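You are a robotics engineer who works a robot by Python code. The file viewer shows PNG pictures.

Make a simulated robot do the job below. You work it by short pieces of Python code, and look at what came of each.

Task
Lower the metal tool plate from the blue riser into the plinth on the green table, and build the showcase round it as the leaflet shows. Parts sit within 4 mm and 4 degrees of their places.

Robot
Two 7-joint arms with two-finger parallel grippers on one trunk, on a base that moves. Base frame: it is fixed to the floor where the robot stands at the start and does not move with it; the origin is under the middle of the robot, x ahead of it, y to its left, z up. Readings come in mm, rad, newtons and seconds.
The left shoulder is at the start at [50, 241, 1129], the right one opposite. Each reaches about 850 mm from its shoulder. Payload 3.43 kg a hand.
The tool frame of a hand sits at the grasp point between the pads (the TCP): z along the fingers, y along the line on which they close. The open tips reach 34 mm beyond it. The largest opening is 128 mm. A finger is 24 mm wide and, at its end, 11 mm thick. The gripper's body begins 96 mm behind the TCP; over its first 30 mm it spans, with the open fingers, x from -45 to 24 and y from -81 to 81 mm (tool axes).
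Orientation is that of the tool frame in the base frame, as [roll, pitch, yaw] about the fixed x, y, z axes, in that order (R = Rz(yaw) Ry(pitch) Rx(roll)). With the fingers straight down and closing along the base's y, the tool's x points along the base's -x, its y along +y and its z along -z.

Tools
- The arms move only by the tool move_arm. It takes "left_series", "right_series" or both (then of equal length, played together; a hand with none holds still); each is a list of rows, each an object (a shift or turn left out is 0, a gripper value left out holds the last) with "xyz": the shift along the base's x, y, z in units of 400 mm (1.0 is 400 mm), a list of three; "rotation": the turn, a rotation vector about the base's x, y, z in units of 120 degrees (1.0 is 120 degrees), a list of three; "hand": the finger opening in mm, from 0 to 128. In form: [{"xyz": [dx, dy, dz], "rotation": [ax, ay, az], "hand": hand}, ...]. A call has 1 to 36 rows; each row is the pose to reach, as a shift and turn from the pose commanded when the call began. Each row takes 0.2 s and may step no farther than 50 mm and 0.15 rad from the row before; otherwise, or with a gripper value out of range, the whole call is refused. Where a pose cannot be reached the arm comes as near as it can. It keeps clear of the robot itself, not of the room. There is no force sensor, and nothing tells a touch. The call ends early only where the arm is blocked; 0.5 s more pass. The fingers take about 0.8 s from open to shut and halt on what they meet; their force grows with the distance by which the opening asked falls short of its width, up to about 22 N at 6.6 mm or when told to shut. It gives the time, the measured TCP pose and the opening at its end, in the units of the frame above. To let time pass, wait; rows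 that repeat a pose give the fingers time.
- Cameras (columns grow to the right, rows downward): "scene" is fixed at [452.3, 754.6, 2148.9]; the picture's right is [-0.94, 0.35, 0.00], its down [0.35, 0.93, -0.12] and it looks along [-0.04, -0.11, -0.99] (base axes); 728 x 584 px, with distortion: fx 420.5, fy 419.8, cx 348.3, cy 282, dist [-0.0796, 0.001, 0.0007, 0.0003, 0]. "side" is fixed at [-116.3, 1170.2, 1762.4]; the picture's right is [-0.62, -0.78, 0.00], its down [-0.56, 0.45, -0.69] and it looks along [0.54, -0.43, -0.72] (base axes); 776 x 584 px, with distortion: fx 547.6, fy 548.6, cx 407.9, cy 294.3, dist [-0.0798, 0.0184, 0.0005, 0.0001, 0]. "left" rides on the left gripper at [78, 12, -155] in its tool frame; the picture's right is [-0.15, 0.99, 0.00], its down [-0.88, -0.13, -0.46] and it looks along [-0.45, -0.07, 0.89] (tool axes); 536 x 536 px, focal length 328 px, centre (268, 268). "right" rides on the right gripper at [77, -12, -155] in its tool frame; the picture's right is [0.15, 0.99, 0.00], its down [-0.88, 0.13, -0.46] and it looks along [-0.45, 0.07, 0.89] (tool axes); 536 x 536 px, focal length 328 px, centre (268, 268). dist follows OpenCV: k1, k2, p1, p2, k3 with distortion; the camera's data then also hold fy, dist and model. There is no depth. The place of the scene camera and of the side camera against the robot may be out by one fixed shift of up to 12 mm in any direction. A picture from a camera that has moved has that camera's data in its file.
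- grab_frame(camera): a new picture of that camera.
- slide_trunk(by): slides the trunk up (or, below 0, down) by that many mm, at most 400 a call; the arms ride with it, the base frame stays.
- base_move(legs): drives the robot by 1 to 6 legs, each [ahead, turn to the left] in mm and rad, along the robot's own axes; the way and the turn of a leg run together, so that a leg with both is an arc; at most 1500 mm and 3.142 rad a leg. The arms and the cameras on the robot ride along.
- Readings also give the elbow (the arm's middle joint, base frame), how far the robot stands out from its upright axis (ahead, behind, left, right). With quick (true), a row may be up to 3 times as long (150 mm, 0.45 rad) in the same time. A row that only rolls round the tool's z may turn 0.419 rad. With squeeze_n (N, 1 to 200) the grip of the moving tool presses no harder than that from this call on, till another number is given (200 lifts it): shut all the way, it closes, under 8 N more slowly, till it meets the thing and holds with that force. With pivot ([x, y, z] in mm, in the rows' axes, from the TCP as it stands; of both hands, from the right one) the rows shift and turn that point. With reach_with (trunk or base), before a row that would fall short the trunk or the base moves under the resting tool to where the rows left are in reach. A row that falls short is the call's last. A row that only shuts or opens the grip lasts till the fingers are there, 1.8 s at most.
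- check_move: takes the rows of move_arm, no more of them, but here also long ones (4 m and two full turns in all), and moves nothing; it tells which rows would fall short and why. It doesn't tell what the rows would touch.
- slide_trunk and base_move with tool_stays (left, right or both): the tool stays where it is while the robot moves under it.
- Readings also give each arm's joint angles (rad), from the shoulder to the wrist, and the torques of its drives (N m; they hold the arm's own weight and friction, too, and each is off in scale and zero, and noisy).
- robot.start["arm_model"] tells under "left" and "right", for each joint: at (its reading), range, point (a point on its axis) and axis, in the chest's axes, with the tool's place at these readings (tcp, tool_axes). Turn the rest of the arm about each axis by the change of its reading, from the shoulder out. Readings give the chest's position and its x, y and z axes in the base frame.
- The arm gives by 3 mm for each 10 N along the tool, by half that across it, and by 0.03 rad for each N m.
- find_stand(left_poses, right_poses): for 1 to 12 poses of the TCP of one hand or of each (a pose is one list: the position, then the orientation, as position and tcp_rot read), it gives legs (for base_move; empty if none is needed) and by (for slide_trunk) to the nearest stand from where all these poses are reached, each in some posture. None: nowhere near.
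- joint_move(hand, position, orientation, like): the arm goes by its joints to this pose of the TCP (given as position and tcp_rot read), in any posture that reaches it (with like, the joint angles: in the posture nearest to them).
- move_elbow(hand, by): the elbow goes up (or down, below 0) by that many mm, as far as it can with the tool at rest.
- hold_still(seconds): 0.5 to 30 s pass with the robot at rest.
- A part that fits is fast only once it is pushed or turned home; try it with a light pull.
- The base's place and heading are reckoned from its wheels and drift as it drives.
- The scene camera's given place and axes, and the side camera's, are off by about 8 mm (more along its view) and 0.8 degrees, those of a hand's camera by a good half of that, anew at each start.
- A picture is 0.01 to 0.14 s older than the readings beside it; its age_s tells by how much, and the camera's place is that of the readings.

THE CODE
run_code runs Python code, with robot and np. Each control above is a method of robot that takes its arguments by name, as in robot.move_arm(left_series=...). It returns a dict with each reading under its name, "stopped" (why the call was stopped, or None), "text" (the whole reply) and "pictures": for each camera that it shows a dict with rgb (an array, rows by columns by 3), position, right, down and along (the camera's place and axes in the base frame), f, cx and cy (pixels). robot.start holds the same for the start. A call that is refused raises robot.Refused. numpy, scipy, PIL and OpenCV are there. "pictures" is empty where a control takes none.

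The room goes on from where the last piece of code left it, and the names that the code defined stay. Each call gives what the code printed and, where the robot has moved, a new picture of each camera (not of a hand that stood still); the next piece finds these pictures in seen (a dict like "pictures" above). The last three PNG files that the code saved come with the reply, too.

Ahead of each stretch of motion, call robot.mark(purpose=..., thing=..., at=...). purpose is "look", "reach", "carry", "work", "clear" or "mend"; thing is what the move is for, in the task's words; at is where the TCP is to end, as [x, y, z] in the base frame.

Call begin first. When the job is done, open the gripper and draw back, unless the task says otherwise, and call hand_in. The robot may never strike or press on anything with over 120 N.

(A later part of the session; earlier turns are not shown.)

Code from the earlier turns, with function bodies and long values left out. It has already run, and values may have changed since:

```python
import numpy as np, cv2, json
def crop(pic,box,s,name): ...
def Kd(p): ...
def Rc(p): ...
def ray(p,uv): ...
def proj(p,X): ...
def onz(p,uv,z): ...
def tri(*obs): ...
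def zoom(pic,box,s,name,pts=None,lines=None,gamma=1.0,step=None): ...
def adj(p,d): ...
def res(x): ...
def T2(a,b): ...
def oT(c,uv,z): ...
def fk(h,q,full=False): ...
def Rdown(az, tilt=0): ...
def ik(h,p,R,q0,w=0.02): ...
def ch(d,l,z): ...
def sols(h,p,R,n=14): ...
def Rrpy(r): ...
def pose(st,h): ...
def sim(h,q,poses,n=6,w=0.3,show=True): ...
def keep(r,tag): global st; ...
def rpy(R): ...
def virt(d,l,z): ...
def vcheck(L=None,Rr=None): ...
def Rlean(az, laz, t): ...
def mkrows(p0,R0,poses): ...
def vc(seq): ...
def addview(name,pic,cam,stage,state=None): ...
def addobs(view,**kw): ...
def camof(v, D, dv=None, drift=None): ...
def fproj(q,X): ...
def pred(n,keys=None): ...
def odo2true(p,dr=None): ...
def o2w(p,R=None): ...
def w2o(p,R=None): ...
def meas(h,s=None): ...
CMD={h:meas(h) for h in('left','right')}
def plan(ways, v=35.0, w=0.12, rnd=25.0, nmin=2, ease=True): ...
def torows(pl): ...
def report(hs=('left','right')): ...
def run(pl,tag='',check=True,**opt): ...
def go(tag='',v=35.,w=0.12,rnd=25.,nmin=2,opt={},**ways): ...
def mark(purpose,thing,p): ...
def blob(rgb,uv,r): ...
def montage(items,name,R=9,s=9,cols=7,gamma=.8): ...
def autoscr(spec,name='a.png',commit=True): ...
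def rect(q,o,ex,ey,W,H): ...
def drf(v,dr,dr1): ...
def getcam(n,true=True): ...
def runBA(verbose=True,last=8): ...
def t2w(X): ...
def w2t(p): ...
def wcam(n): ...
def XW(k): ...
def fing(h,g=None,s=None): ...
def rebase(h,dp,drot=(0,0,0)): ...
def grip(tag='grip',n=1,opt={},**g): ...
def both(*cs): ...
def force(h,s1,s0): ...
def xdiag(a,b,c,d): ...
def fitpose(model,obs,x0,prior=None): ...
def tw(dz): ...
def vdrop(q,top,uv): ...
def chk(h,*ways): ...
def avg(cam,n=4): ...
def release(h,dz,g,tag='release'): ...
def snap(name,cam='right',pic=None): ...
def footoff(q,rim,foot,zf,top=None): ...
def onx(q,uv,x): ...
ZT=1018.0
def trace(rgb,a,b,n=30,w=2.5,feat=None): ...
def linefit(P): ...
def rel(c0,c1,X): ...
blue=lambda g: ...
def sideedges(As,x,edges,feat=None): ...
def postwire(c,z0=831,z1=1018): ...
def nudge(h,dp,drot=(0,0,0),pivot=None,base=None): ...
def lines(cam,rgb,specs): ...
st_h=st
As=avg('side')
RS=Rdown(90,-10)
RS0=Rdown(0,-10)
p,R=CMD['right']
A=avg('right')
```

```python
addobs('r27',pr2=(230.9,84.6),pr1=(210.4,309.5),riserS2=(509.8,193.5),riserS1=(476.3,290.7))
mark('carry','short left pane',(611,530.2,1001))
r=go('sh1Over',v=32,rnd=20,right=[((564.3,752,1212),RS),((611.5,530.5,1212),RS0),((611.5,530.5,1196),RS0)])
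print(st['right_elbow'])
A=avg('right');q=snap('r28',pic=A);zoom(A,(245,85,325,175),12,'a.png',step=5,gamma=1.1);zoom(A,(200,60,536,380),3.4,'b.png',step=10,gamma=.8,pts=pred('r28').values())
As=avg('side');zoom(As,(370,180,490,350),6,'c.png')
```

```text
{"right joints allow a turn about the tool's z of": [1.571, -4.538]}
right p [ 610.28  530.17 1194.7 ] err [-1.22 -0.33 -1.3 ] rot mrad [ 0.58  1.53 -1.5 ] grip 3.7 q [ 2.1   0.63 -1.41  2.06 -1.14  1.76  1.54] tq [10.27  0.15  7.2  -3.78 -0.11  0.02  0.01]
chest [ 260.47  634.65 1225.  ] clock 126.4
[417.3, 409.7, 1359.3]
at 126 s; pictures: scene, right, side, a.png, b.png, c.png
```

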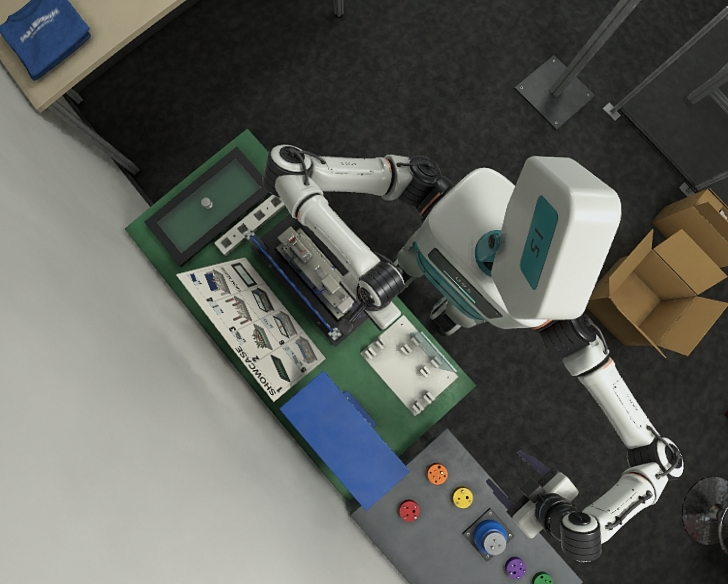

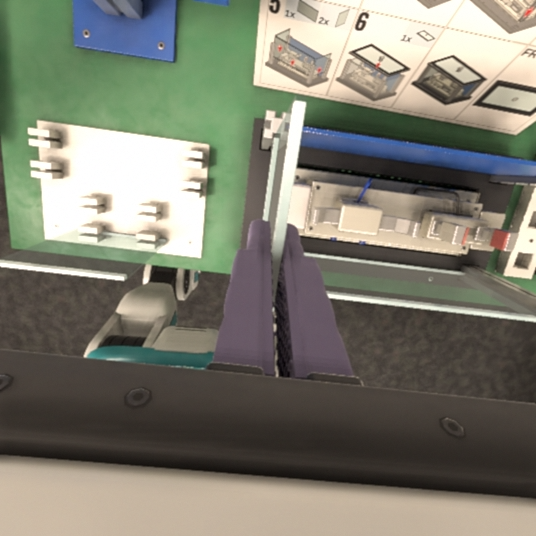

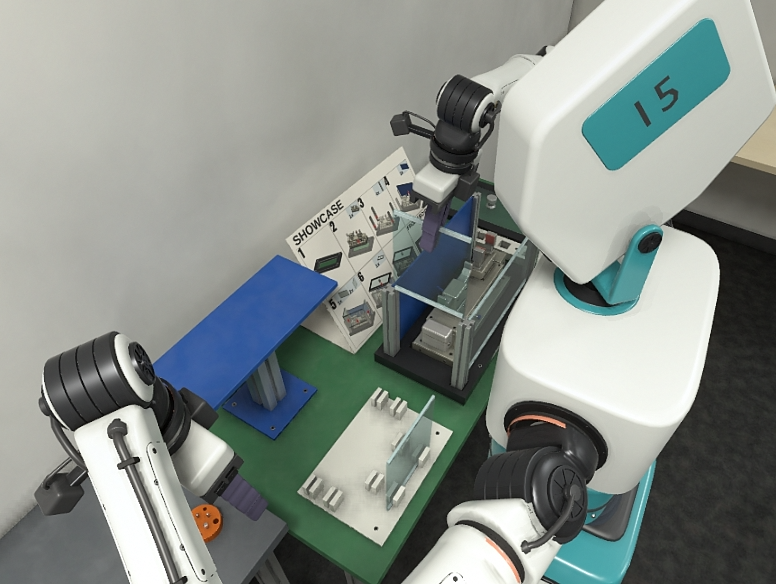

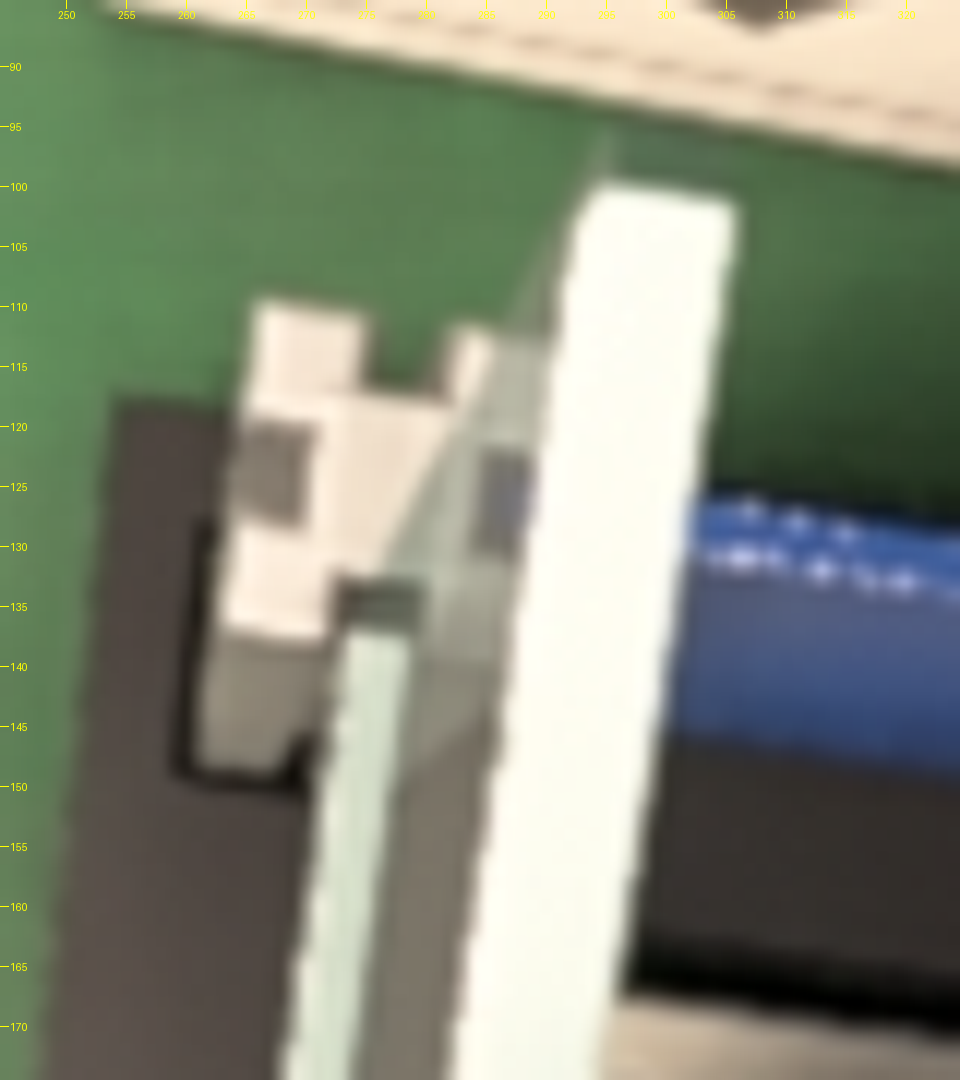

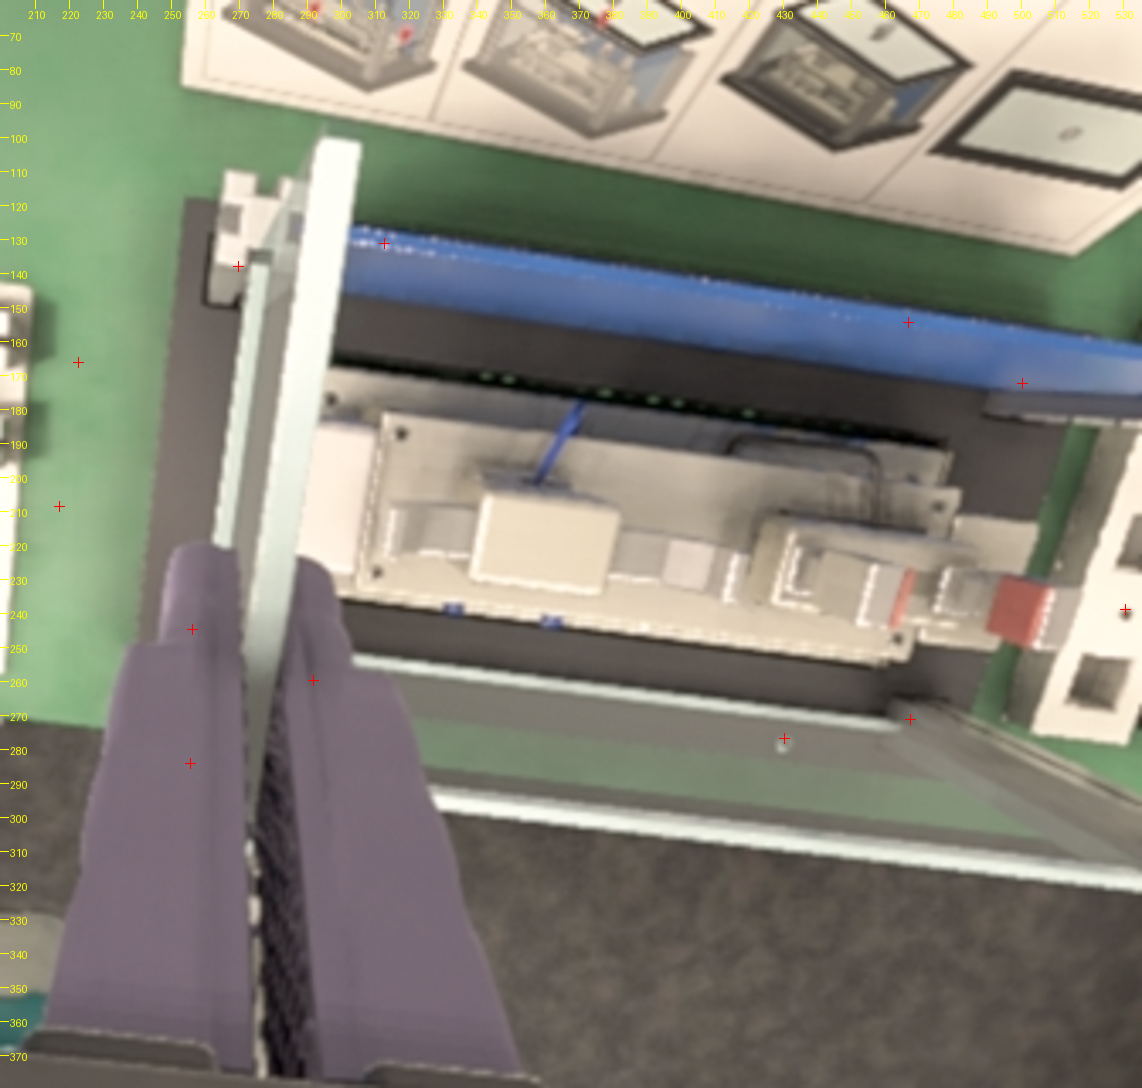

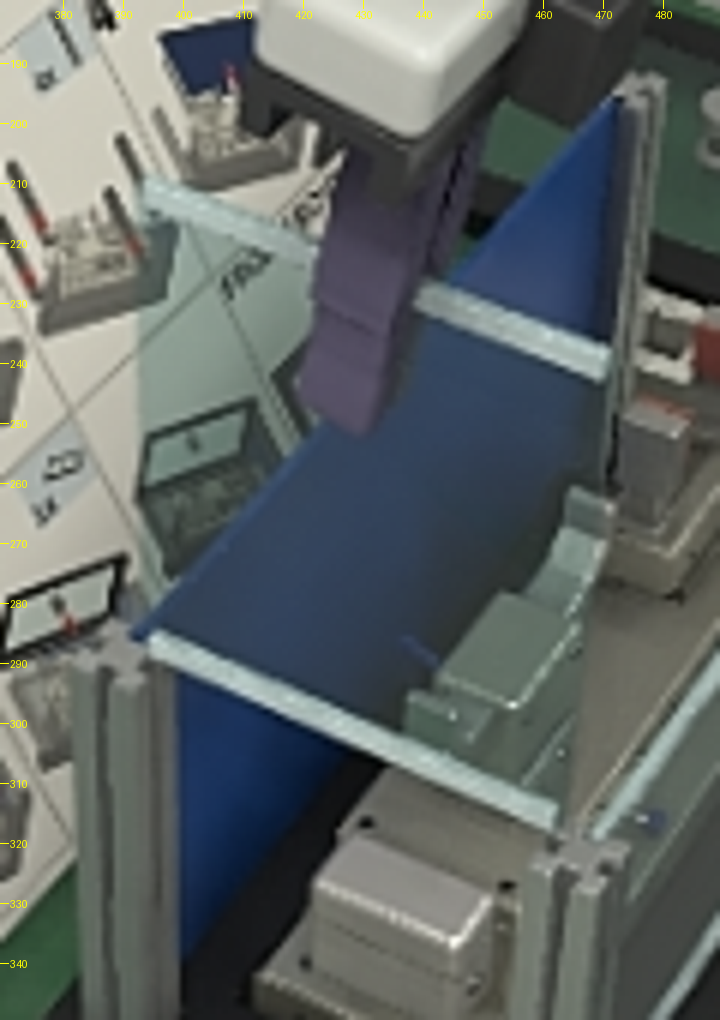

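```python
autoscr({'r28':['riserS1','riserS2']},'c.png')
addobs('r28',scrA=(429.5,278.7),rackS1=(530.3,239.7))
runBA(last=2)
c27,c28=wcam('r27'),wcam('r28')
corn=np.array([[563.8,753.5+s*75,z] for z in(807,992.5) for s in(1,-1)]);pc=rel(c27,c28,corn);print(pc,'pick top strip end',onz(c27,(300,100),992.5),onz(c27,(276,136.8),813))
zb=pc[:2,2].mean()
print('strip end',onz(c28,(276.1,137.2),pc[0,2]+6),'top strip end',onz(c28,(299.9,100.5),pc[2,2]))
print('groove',onz(c28,[(272.3,132.2),(279.8,133),(271.5,138),(262.9,137),(265.7,109.2),(275,110.3),(281.7,111.5)],ZT)[:,:2].ravel())
def linesx(cam,rgb,specs):
    for lab,a,b,z,ft in specs:
        B=onz(cam,trace(rgb,a,b,feat=ft),z);c,s=linefit(B[:,[1,0]]);print(lab,'y',np.polyval(c,[B[:,0].mean()]),'slope mrad %.1f rms %.2f'%(c[0]*1e3,s),'x',B[[0,-1],0])
linesx(c28,A['rgb'],[('bottom left',(272.7,141),(262.8,214),zb+3,None),('bottom right',(278.2,141),(268.5,214),zb+6,None),('top right',(305.5,105),(287,215),zb+185.5,None),('top left',(292,105),(275.7,215),zb+182,None)])
lines(c28,A['rgb'],[('blue top',(305,126),(530,160),1017,blue),('front top',(332,297.5),(530,320),1014,None)])
```

```text
cost 124.2 n 384
[[ 0.5   3.72  1.7   1.34 -4.35 -5.09]
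 [-1.16  0.6   8.58 -0.51 -0.65  6.94]]
sd [0.73 1.11 1.12 1.3  1.26 1.27 0.66 0.76 1.27 1.1  0.94 0.88]
drift [ 22.23  11.8  -10.32] [ 0.22 -0.58 -0.23]
r27 4 0.14 [-0.41  0.45 -0.18 -0.66 -0.97  0.53] []
r28 4 0.37 [ 0.14 -0.57 -0.61  3.69 -0.33  1.49] []
[[ 687.84  530.29 1028.68]
 [ 537.84  530.63 1028.32]
 [ 687.4   530.01 1214.18]
 [ 537.4   530.35 1213.82]] pick top strip end [564.62 824.41 992.5 ] [564.52 824.89 813.  ]
strip end [ 683.89  529.43 1034.68] top strip end [ 683.12  529.21 1214.18]
groove [689.23 533.   689.5  525.78 684.01 533.06 683.78 541.36 708.21 541.86 708.47 533.08 708.31 526.69]
bottom left y [532.24] slope mrad -9.2 rms 0.10 x [680.5  612.63]
bottom right y [527.22] slope mrad -5.6 rms 0.07 x [680.96 613.76]
top right y [526.88] slope mrad -9.2 rms 0.06 x [681.88 638.34]
top left y [531.85] slope mrad -5.0 rms 0.03 x [681.76 637.25]
blue top x [698.68] slope mrad 2.2 rms 0.07 lat [502.71 273.25]
front top x [526.23] slope mrad 1.0 rms 0.07 lat [442.38 203.93]
at 126 s; pictures: c.png
```

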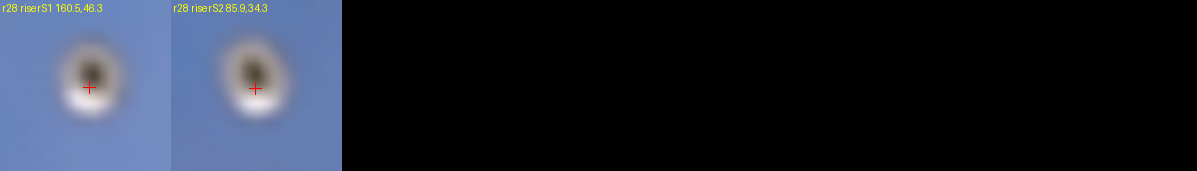

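```python
addobs('r28',riserS1=(160.7,45.3),riserS2=(85.9,33.2))
st_h=st
p,R=nudge('right',(1.5,0,0),(0,0,4),(684,529.4,1028))
r=go('sh1In1',v=6,rnd=0,right=[(p-[0,0,2],R),(p-[0,0,27],R)])
print(force('right',st,st_h))
A=avg('right');zoom(A,(245,85,325,175),10,'a.png',step=5,gamma=1.1);As=avg('side');zoom(As,(370,200,490,350),6,'b.png')
```

```text
{"right joints allow a turn about the tool's z of": [1.92, -4.538]}
right p [ 612.24  530.28 1167.7 ] err [-0.75  0.07 -1.3 ] rot mrad [-2.56  0.52  0.95] grip 3.7 q [ 2.06  0.65 -1.45  2.11 -1.19  1.71  1.54] tq [10.22  0.39  7.   -3.38 -0.21 -0.13  0.06]
chest [ 260.94  635.33 1223.9 ] clock 128.1
[ 0.37  0.21 -0.72]
at 128 s; pictures: scene, right, side, a.png, b.png
```

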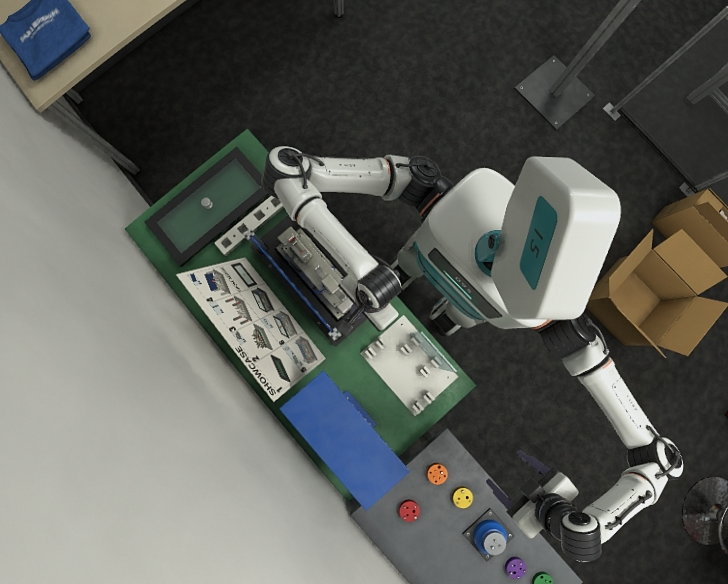

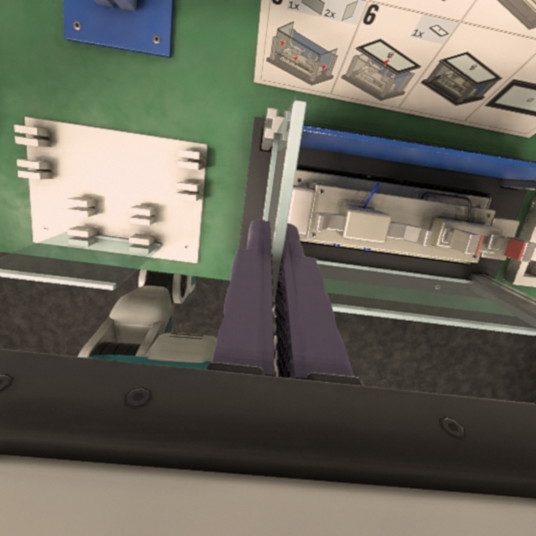

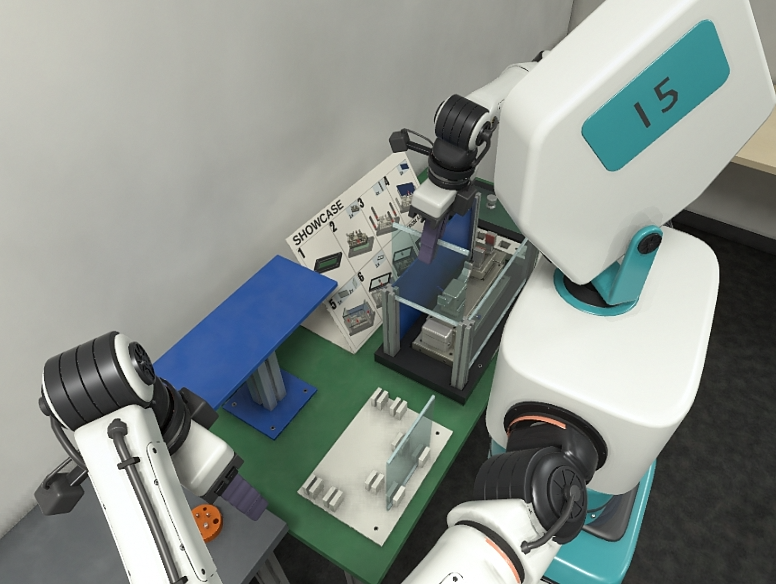

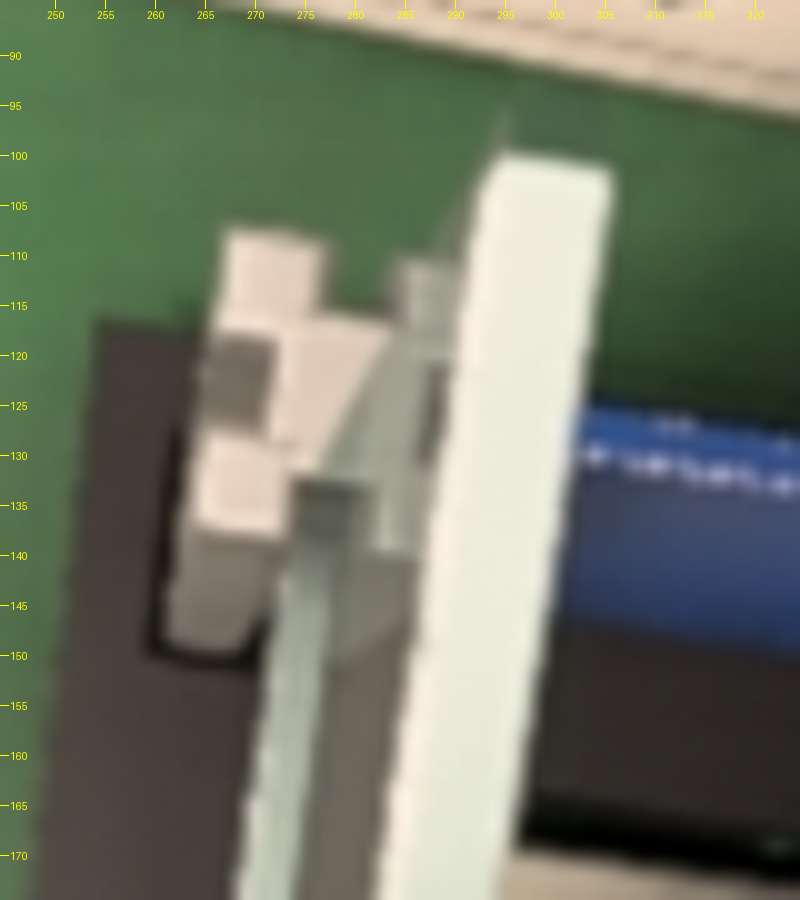

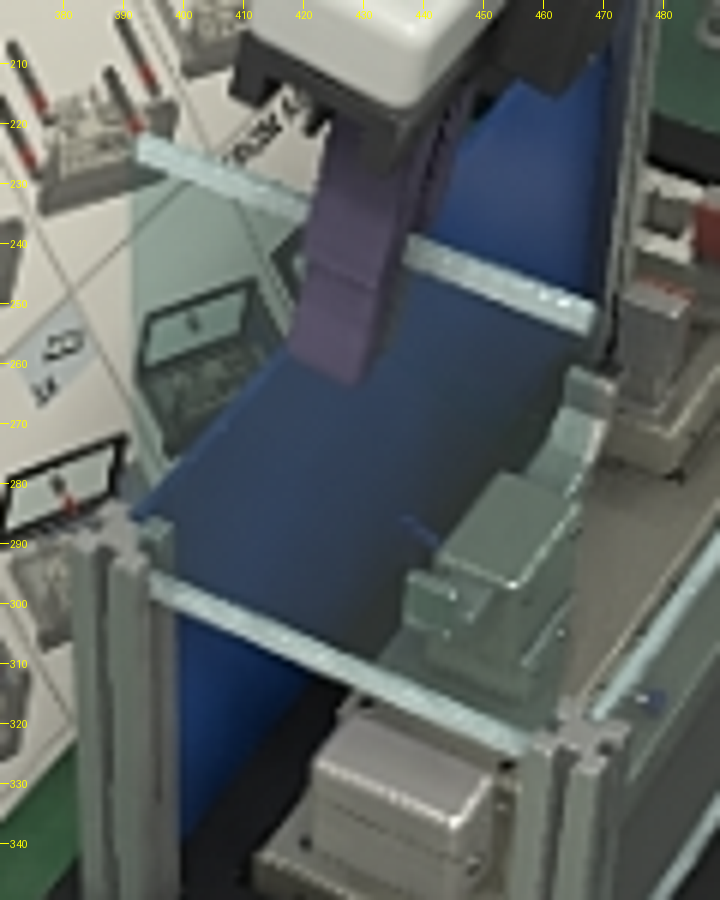

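```python
p,R=CMD['right'];st_h=st
r=go('sh1In2',v=18,rnd=0,right=[((p[0],p[1],996.5),R)])
print(force('right',st,st_h))
As=avg('side');zoom(As,(370,240,500,400),6,'b.png')
base=[((p[0],p[1],1085),R),((519,752,1076),RS),((519,752,977),RS),((519,752,1210),RS)]
chk('right',*base,((630,520,1210),Rdown(55,-10)),((630,300,1210),Rdown(15,-10)),((612,165,1210),RS0),((612,165,996),RS0))
chk('right',*base,((612,400,1210),Rdown(60,-10)),((612,165,1210),RS0),((612,165,996),RS0))
```

```text
{"right joints allow a turn about the tool's z of": [1.222, -4.712]}
right p [ 611.62  530.62 1000.7 ] err [-1.37  0.41  4.2 ] rot mrad [-3.54  0.52  0.77] grip 3.7 q [ 1.76  0.66 -1.72  2.3  -1.66  1.46  1.68] tq [ 7.27  0.18  4.05 -0.97  0.08 -0.42  0.01]
chest [ 260.48  634.11 1224.9 ] clock 131.0
[-1.85  0.5  -9.07]
right hand would fall short: row 7, 8 (row 7: joint 1, 6 at its end (1 is at the shoulder); short by 33.0 mm and 0.07 rad; another posture of the arm reaches the last pose; with reach_with the robot looks for a place from which the rows are in reach)
right hand would fall short: row 6, 7 (row 6: joint 1, 6 at its end (1 is at the shoulder); short by 41.0 mm and 0.192 rad; another posture of the arm reaches the last pose; with reach_with the robot looks for a place from which the rows are in reach)
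at 131 s; pictures: scene, right, side, b.png
```

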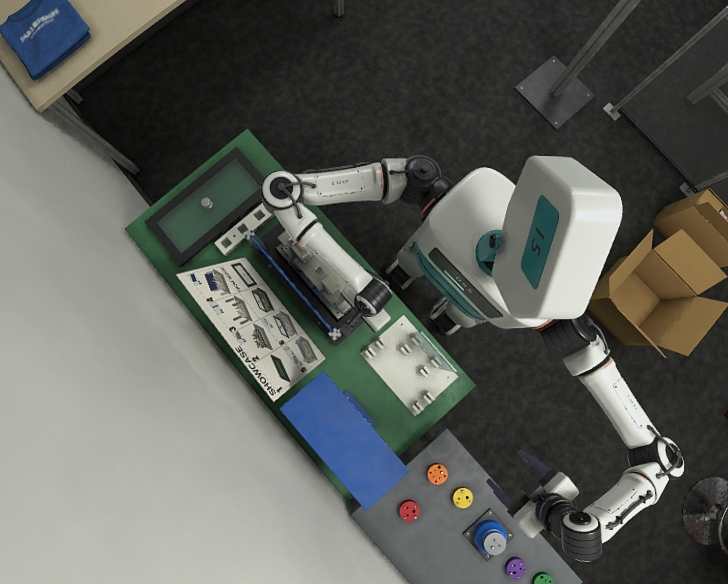

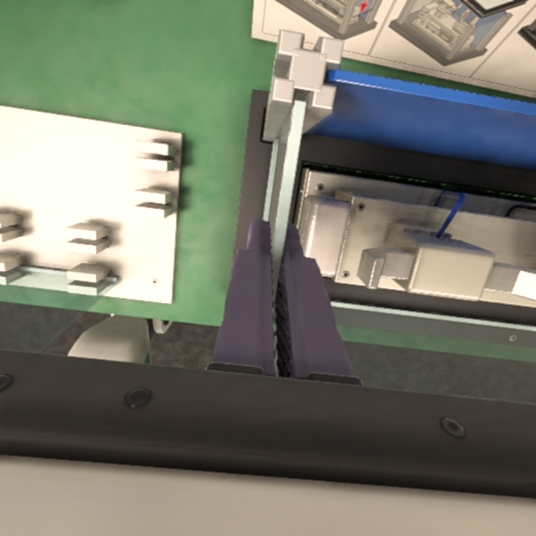

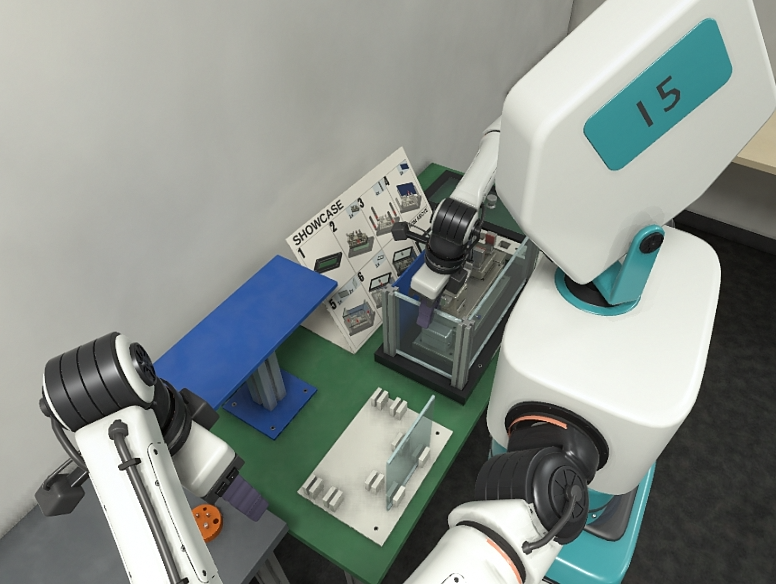

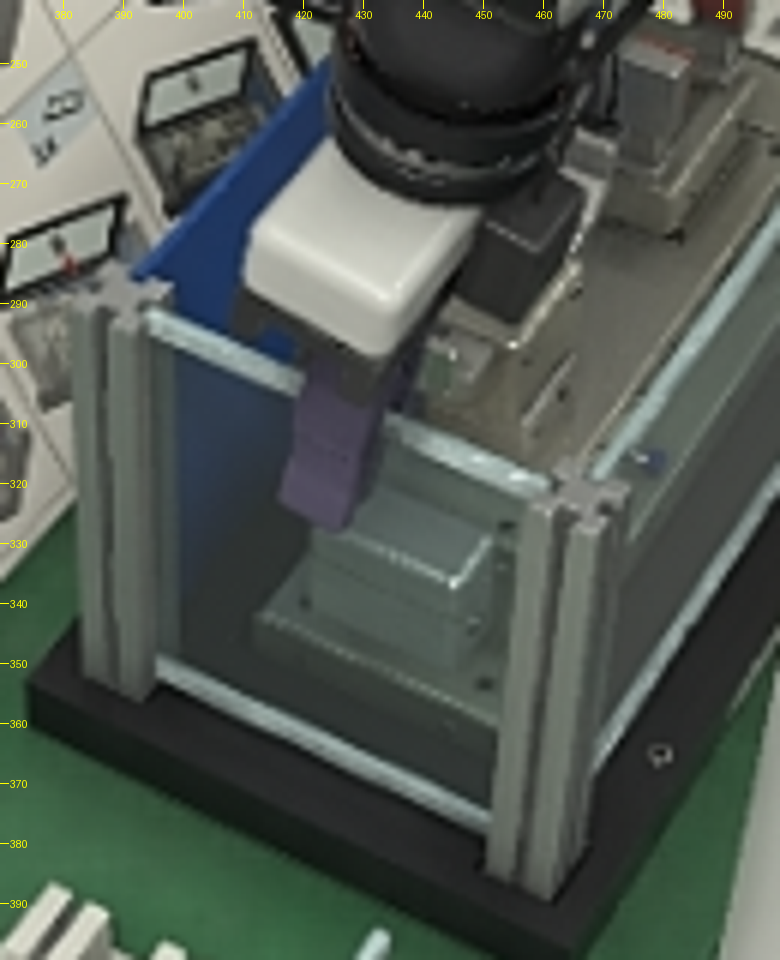

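```python
P29=dict(seen);snap('r29')
def chk2(h,*ways,ret=False):
    c=robot.check_move(**{h+'_series':mkrows(*w2o(*CMD[h]),[w2o(*a[:2]) for a in ways])});return c['text'][:150]
for t in(-10,-18,-25,0):
    Ra,Rb=Rdown(90,t),Rdown(0,t)
    base=[((p[0],p[1],1085),R),((519,752,1076),Ra),((519,752,977),Ra),((519,752,1203),Ra)]
    for nm,mid in dict(direct=[],early=[((620,560,1203),Rb)],late=[((612,300,1203),Ra)],out=[((680,400,1203),Rdown(45,t)),((680,200,1203),Rb)]).items():
        print(t,nm,chk2('right',*base,*mid,((612,165,1203),Rb),((612,165,1100),Rb),((612,165,996),Rb)))
```

```text
-10 direct right hand would fall short: row 5, 6 (row 5: joint 1, 6 at its end (1 is at the shoulder); short by 50.0 mm and 0.14 rad; another posture of the arm 
-10 early right hand would fall short: row 6, 7 (row 6: joint 1, 6 at its end (1 is at the shoulder); short by 41.0 mm and 0.0 rad; another posture of the arm r
-10 late right hand would fall short: row 6, 7 (row 6: joint 1, 6 at its end (1 is at the shoulder); short by 38.0 mm and 0.419 rad; another posture of the arm
-10 out right hand would fall short: row 7, 8 (row 7: joint 1, 6 at its end (1 is at the shoulder); short by 18.0 mm and 0.0 rad; another posture of the arm r
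-18 direct every row is in reach
-18 early every row is in reach
-18 late every row is in reach
-18 out every row is in reach
-25 direct every row is in reach
-25 early every row is in reach
-25 late every row is in reach
-25 out every row is in reach
0 direct right hand would fall short: row 5, 6 (row 5: joint 1, 6 at its end (1 is at the shoulder); short by 50.0 mm and 0.14 rad; another posture of the arm 
0 early right hand would fall short: row 6, 7 (row 6: joint 1, 6 at its end (1 is at the shoulder); short by 38.0 mm and 0.0 rad; another posture of the arm r
0 late right hand would fall short: row 6, 7 (row 6: joint 1, 6 at its end (1 is at the shoulder); short by 34.0 mm and 0.367 rad; another posture of the arm
0 out right hand would fall short: row 7, 8 (row 7: joint 1, 6 at its end (1 is at the shoulder); short by 15.0 mm and 0.0 rad; another posture of the arm r
at 131 s; pictures: scene, side
```

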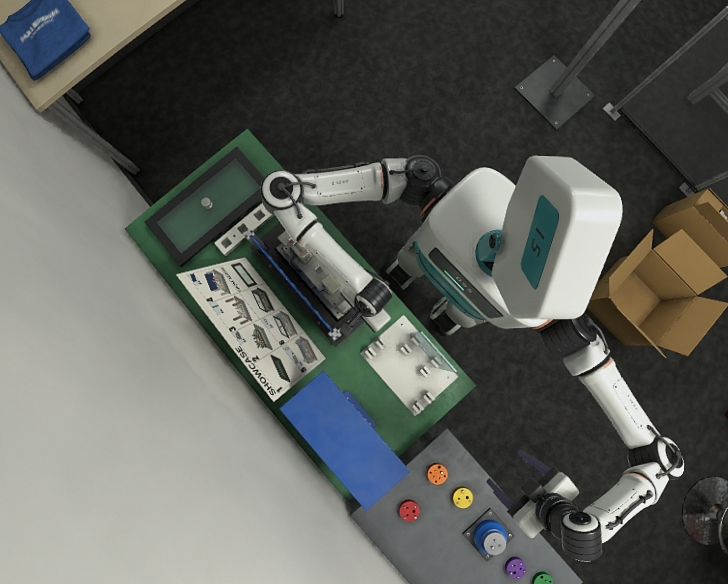

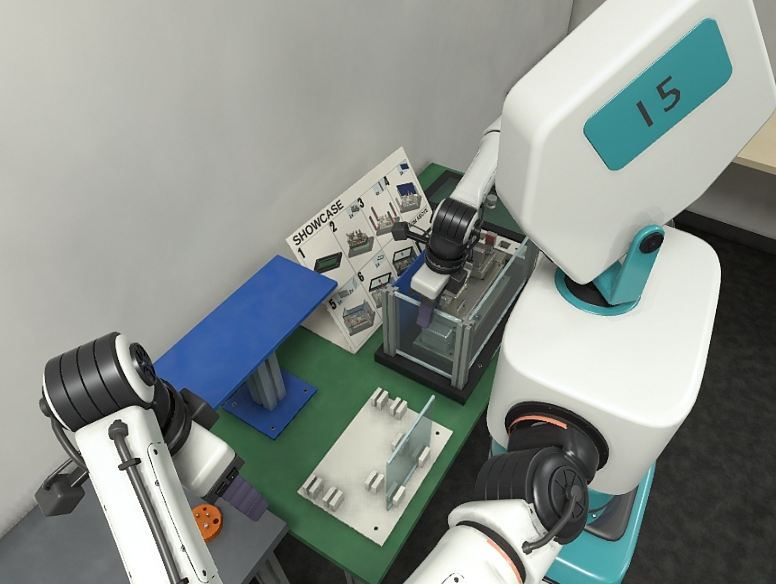

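```python
RS=Rdown(90,-22);RS0=Rdown(0,-22)
p,R=CMD['right']
mark('clear','short left pane',(p[0],p[1],1075))
r=release('right',3,26)
mark('reach','short right pane',(519.5,750,977))
r=go('toSh2',v=40,rnd=14,right=[((p[0],p[1],1086),R),((519.8,751,1078),RS),((519.8,751,977),RS)])
r=grip(right=0);st_g=st
A=avg('right');q=snap('r30',pic=A);zoom(A,(200,0,536,380),3.2,'a.png',step=10,gamma=1.1,pts=pred('r30').values())
print(chk2('right',((519.8,751,1208),RS),((610,165,1208),RS0),((610,165,1100),RS0),((610,165,996),RS0)))
```

```text
{"right joints allow a turn about the tool's z of": [1.222, -4.712]}
right p [612.31 530.47 998.2 ] err [-0.68  0.26 -1.3 ] rot mrad [-3.54  0.52  0.77] grip 25.6 q [ 1.75  0.66 -1.73  2.3  -1.67  1.46  1.69] tq [11.01  0.88  7.05 -0.69 -0.17 -0.05  0.09]
chest [ 261.03  635.29 1224.1 ] clock 132.0
{"right joints allow a turn about the tool's z of": [2.618, -3.491]}
right p [520.11 749.85 975.9 ] err [ 0.31 -1.15 -1.1 ] rot mrad [-4.97 -1.49  4.01] grip 25.6 q [ 1.58  0.14 -1.68  2.12 -1.8   1.14  0.49] tq [10.92  1.16  7.93 -0.02 -0.16 -0.43  0.1 ]
chest [ 260.47  633.79 1223.9 ] clock 136.3
{"right joints allow a turn about the tool's z of": [2.618, -3.491]}
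right p [518.48 749.18 976.6 ] err [-1.32 -1.82 -0.4 ] rot mrad [-3.98 -3.32 -5.74] grip 3.5 q [ 1.58  0.14 -1.67  2.12 -1.8   1.14  0.51] tq [10.5   1.06  7.86 -0.54 -0.12 -0.45  0.01]
chest [ 260.34  633.74 1223.9 ] clock 137.1
every row is in reach
at 137 s; pictures: scene, right, side, a.png
```

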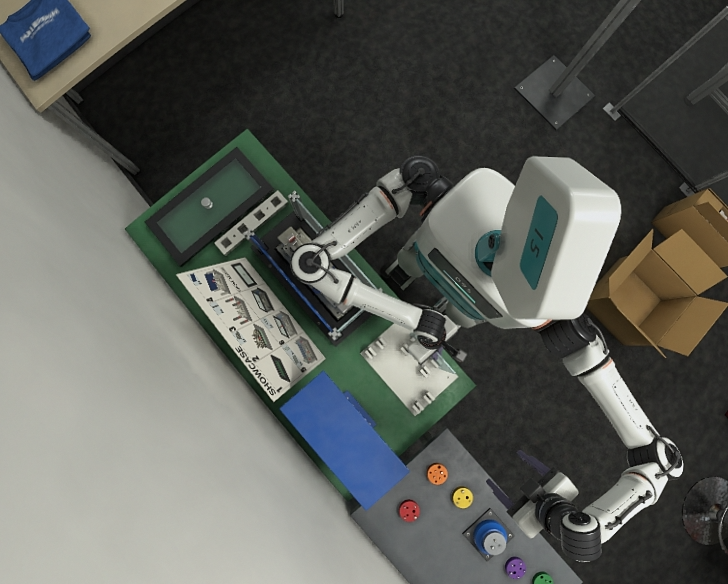

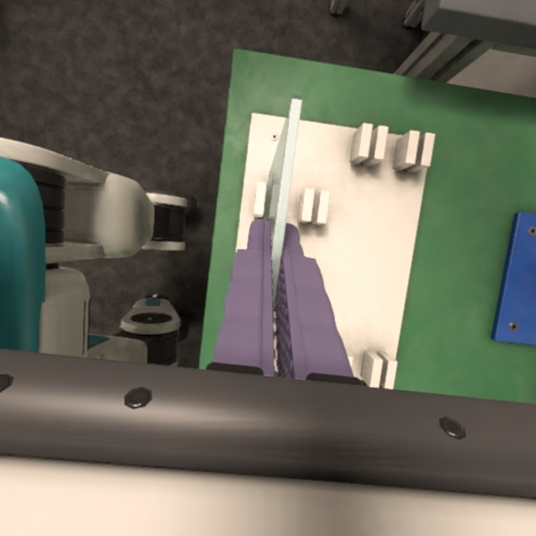

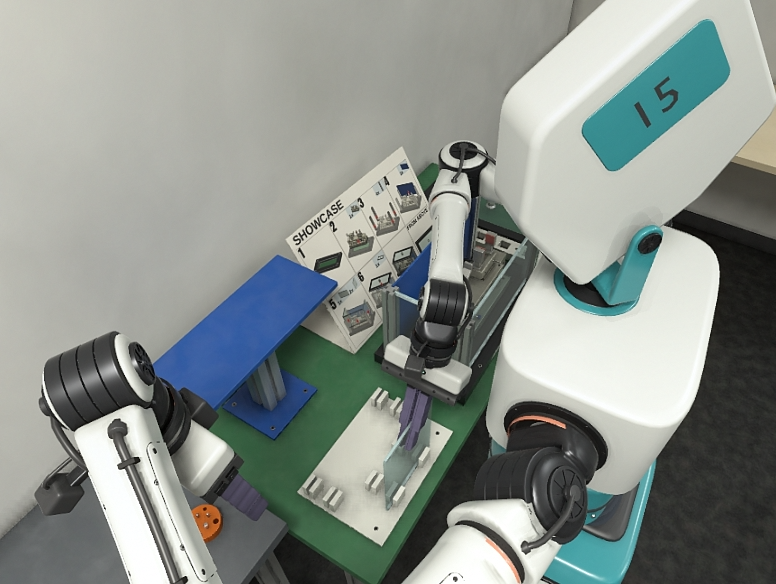

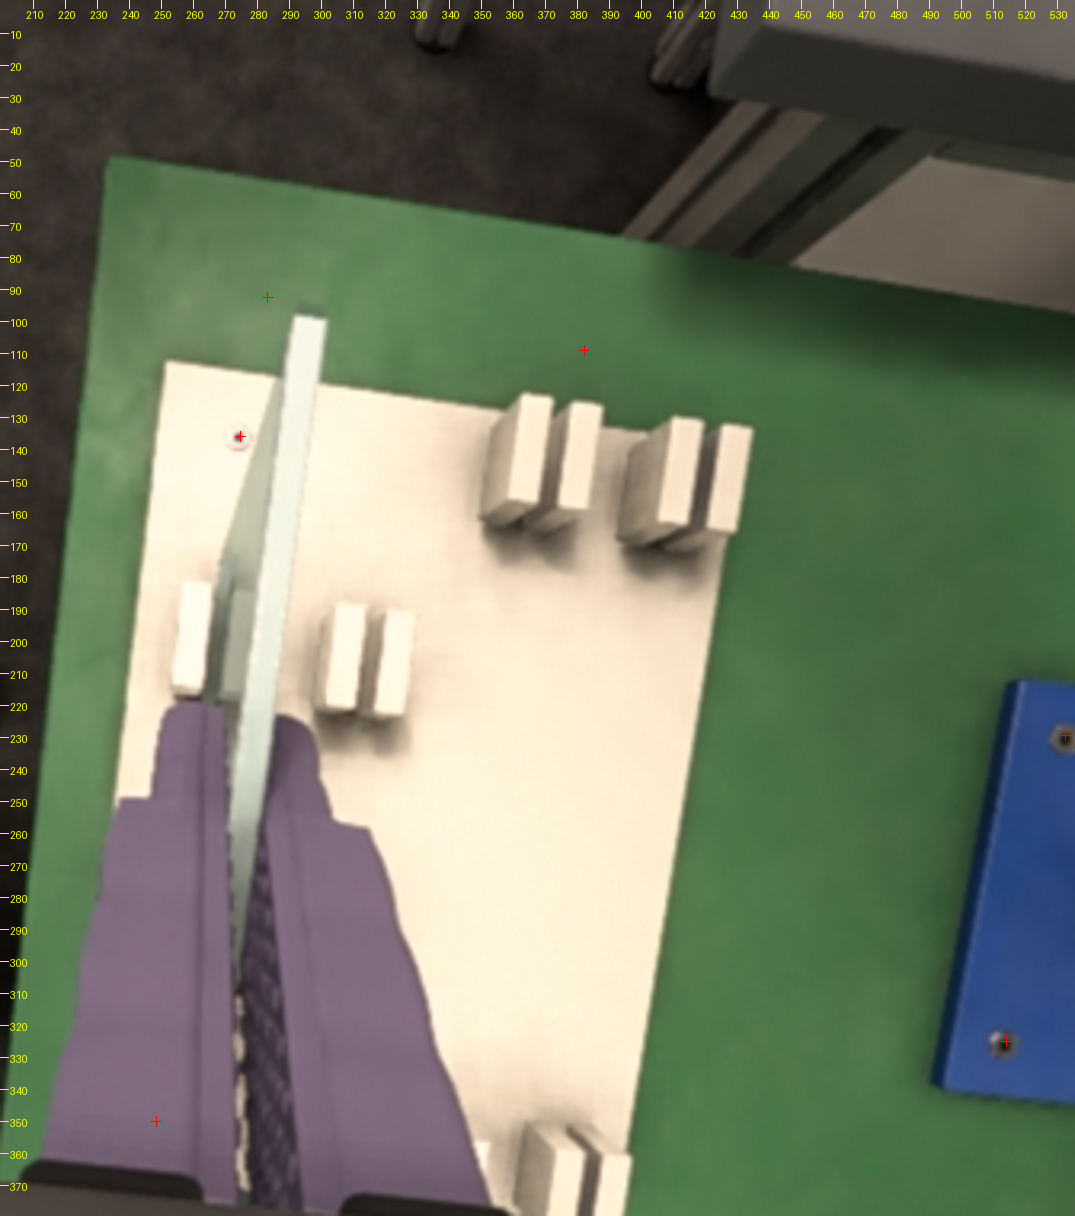

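```python
addobs('r30',pr2=(274.1,136.2),riserS2=(532.2,230.2),riserS1=(513,325.8))
mark('carry','short right pane',(609.5,165.3,1001))
r=go('sh2Over',v=34,rnd=20,right=[((519.8,751,1214),RS),((610,165.6,1208),RS0),((610,165.6,1196),RS0)])
print(st['right_elbow'])
A=avg('right');q=snap('r31',pic=A);zoom(A,(240,130,320,220),12,'a.png',step=5,gamma=1.1);zoom(A,(0,90,536,380),2.3,'b.png',step=20,gamma=.8,pts=pred('r31').values())
As=avg('side');zoom(As,(440,100,540,280),6,'c.png')
```

```text
{"right joints allow a turn about the tool's z of": [2.618, -3.316]}
right p [ 609.61  165.79 1194.3 ] err [-0.39  0.19 -1.7 ] rot mrad [ 0.55 -0.03 -3.38] grip 3.5 q [ 1.77  1.72 -1.05  2.01 -1.41  1.87  0.36] tq [ 3.49 -1.51  7.07 -1.51 -0.17 -0.57  0.1 ]
chest [ 259.6   634.33 1222.8 ] clock 143.0
[237.8, 177.3, 1226.3]
at 143 s; pictures: scene, right, side, a.png, b.png, c.png
```

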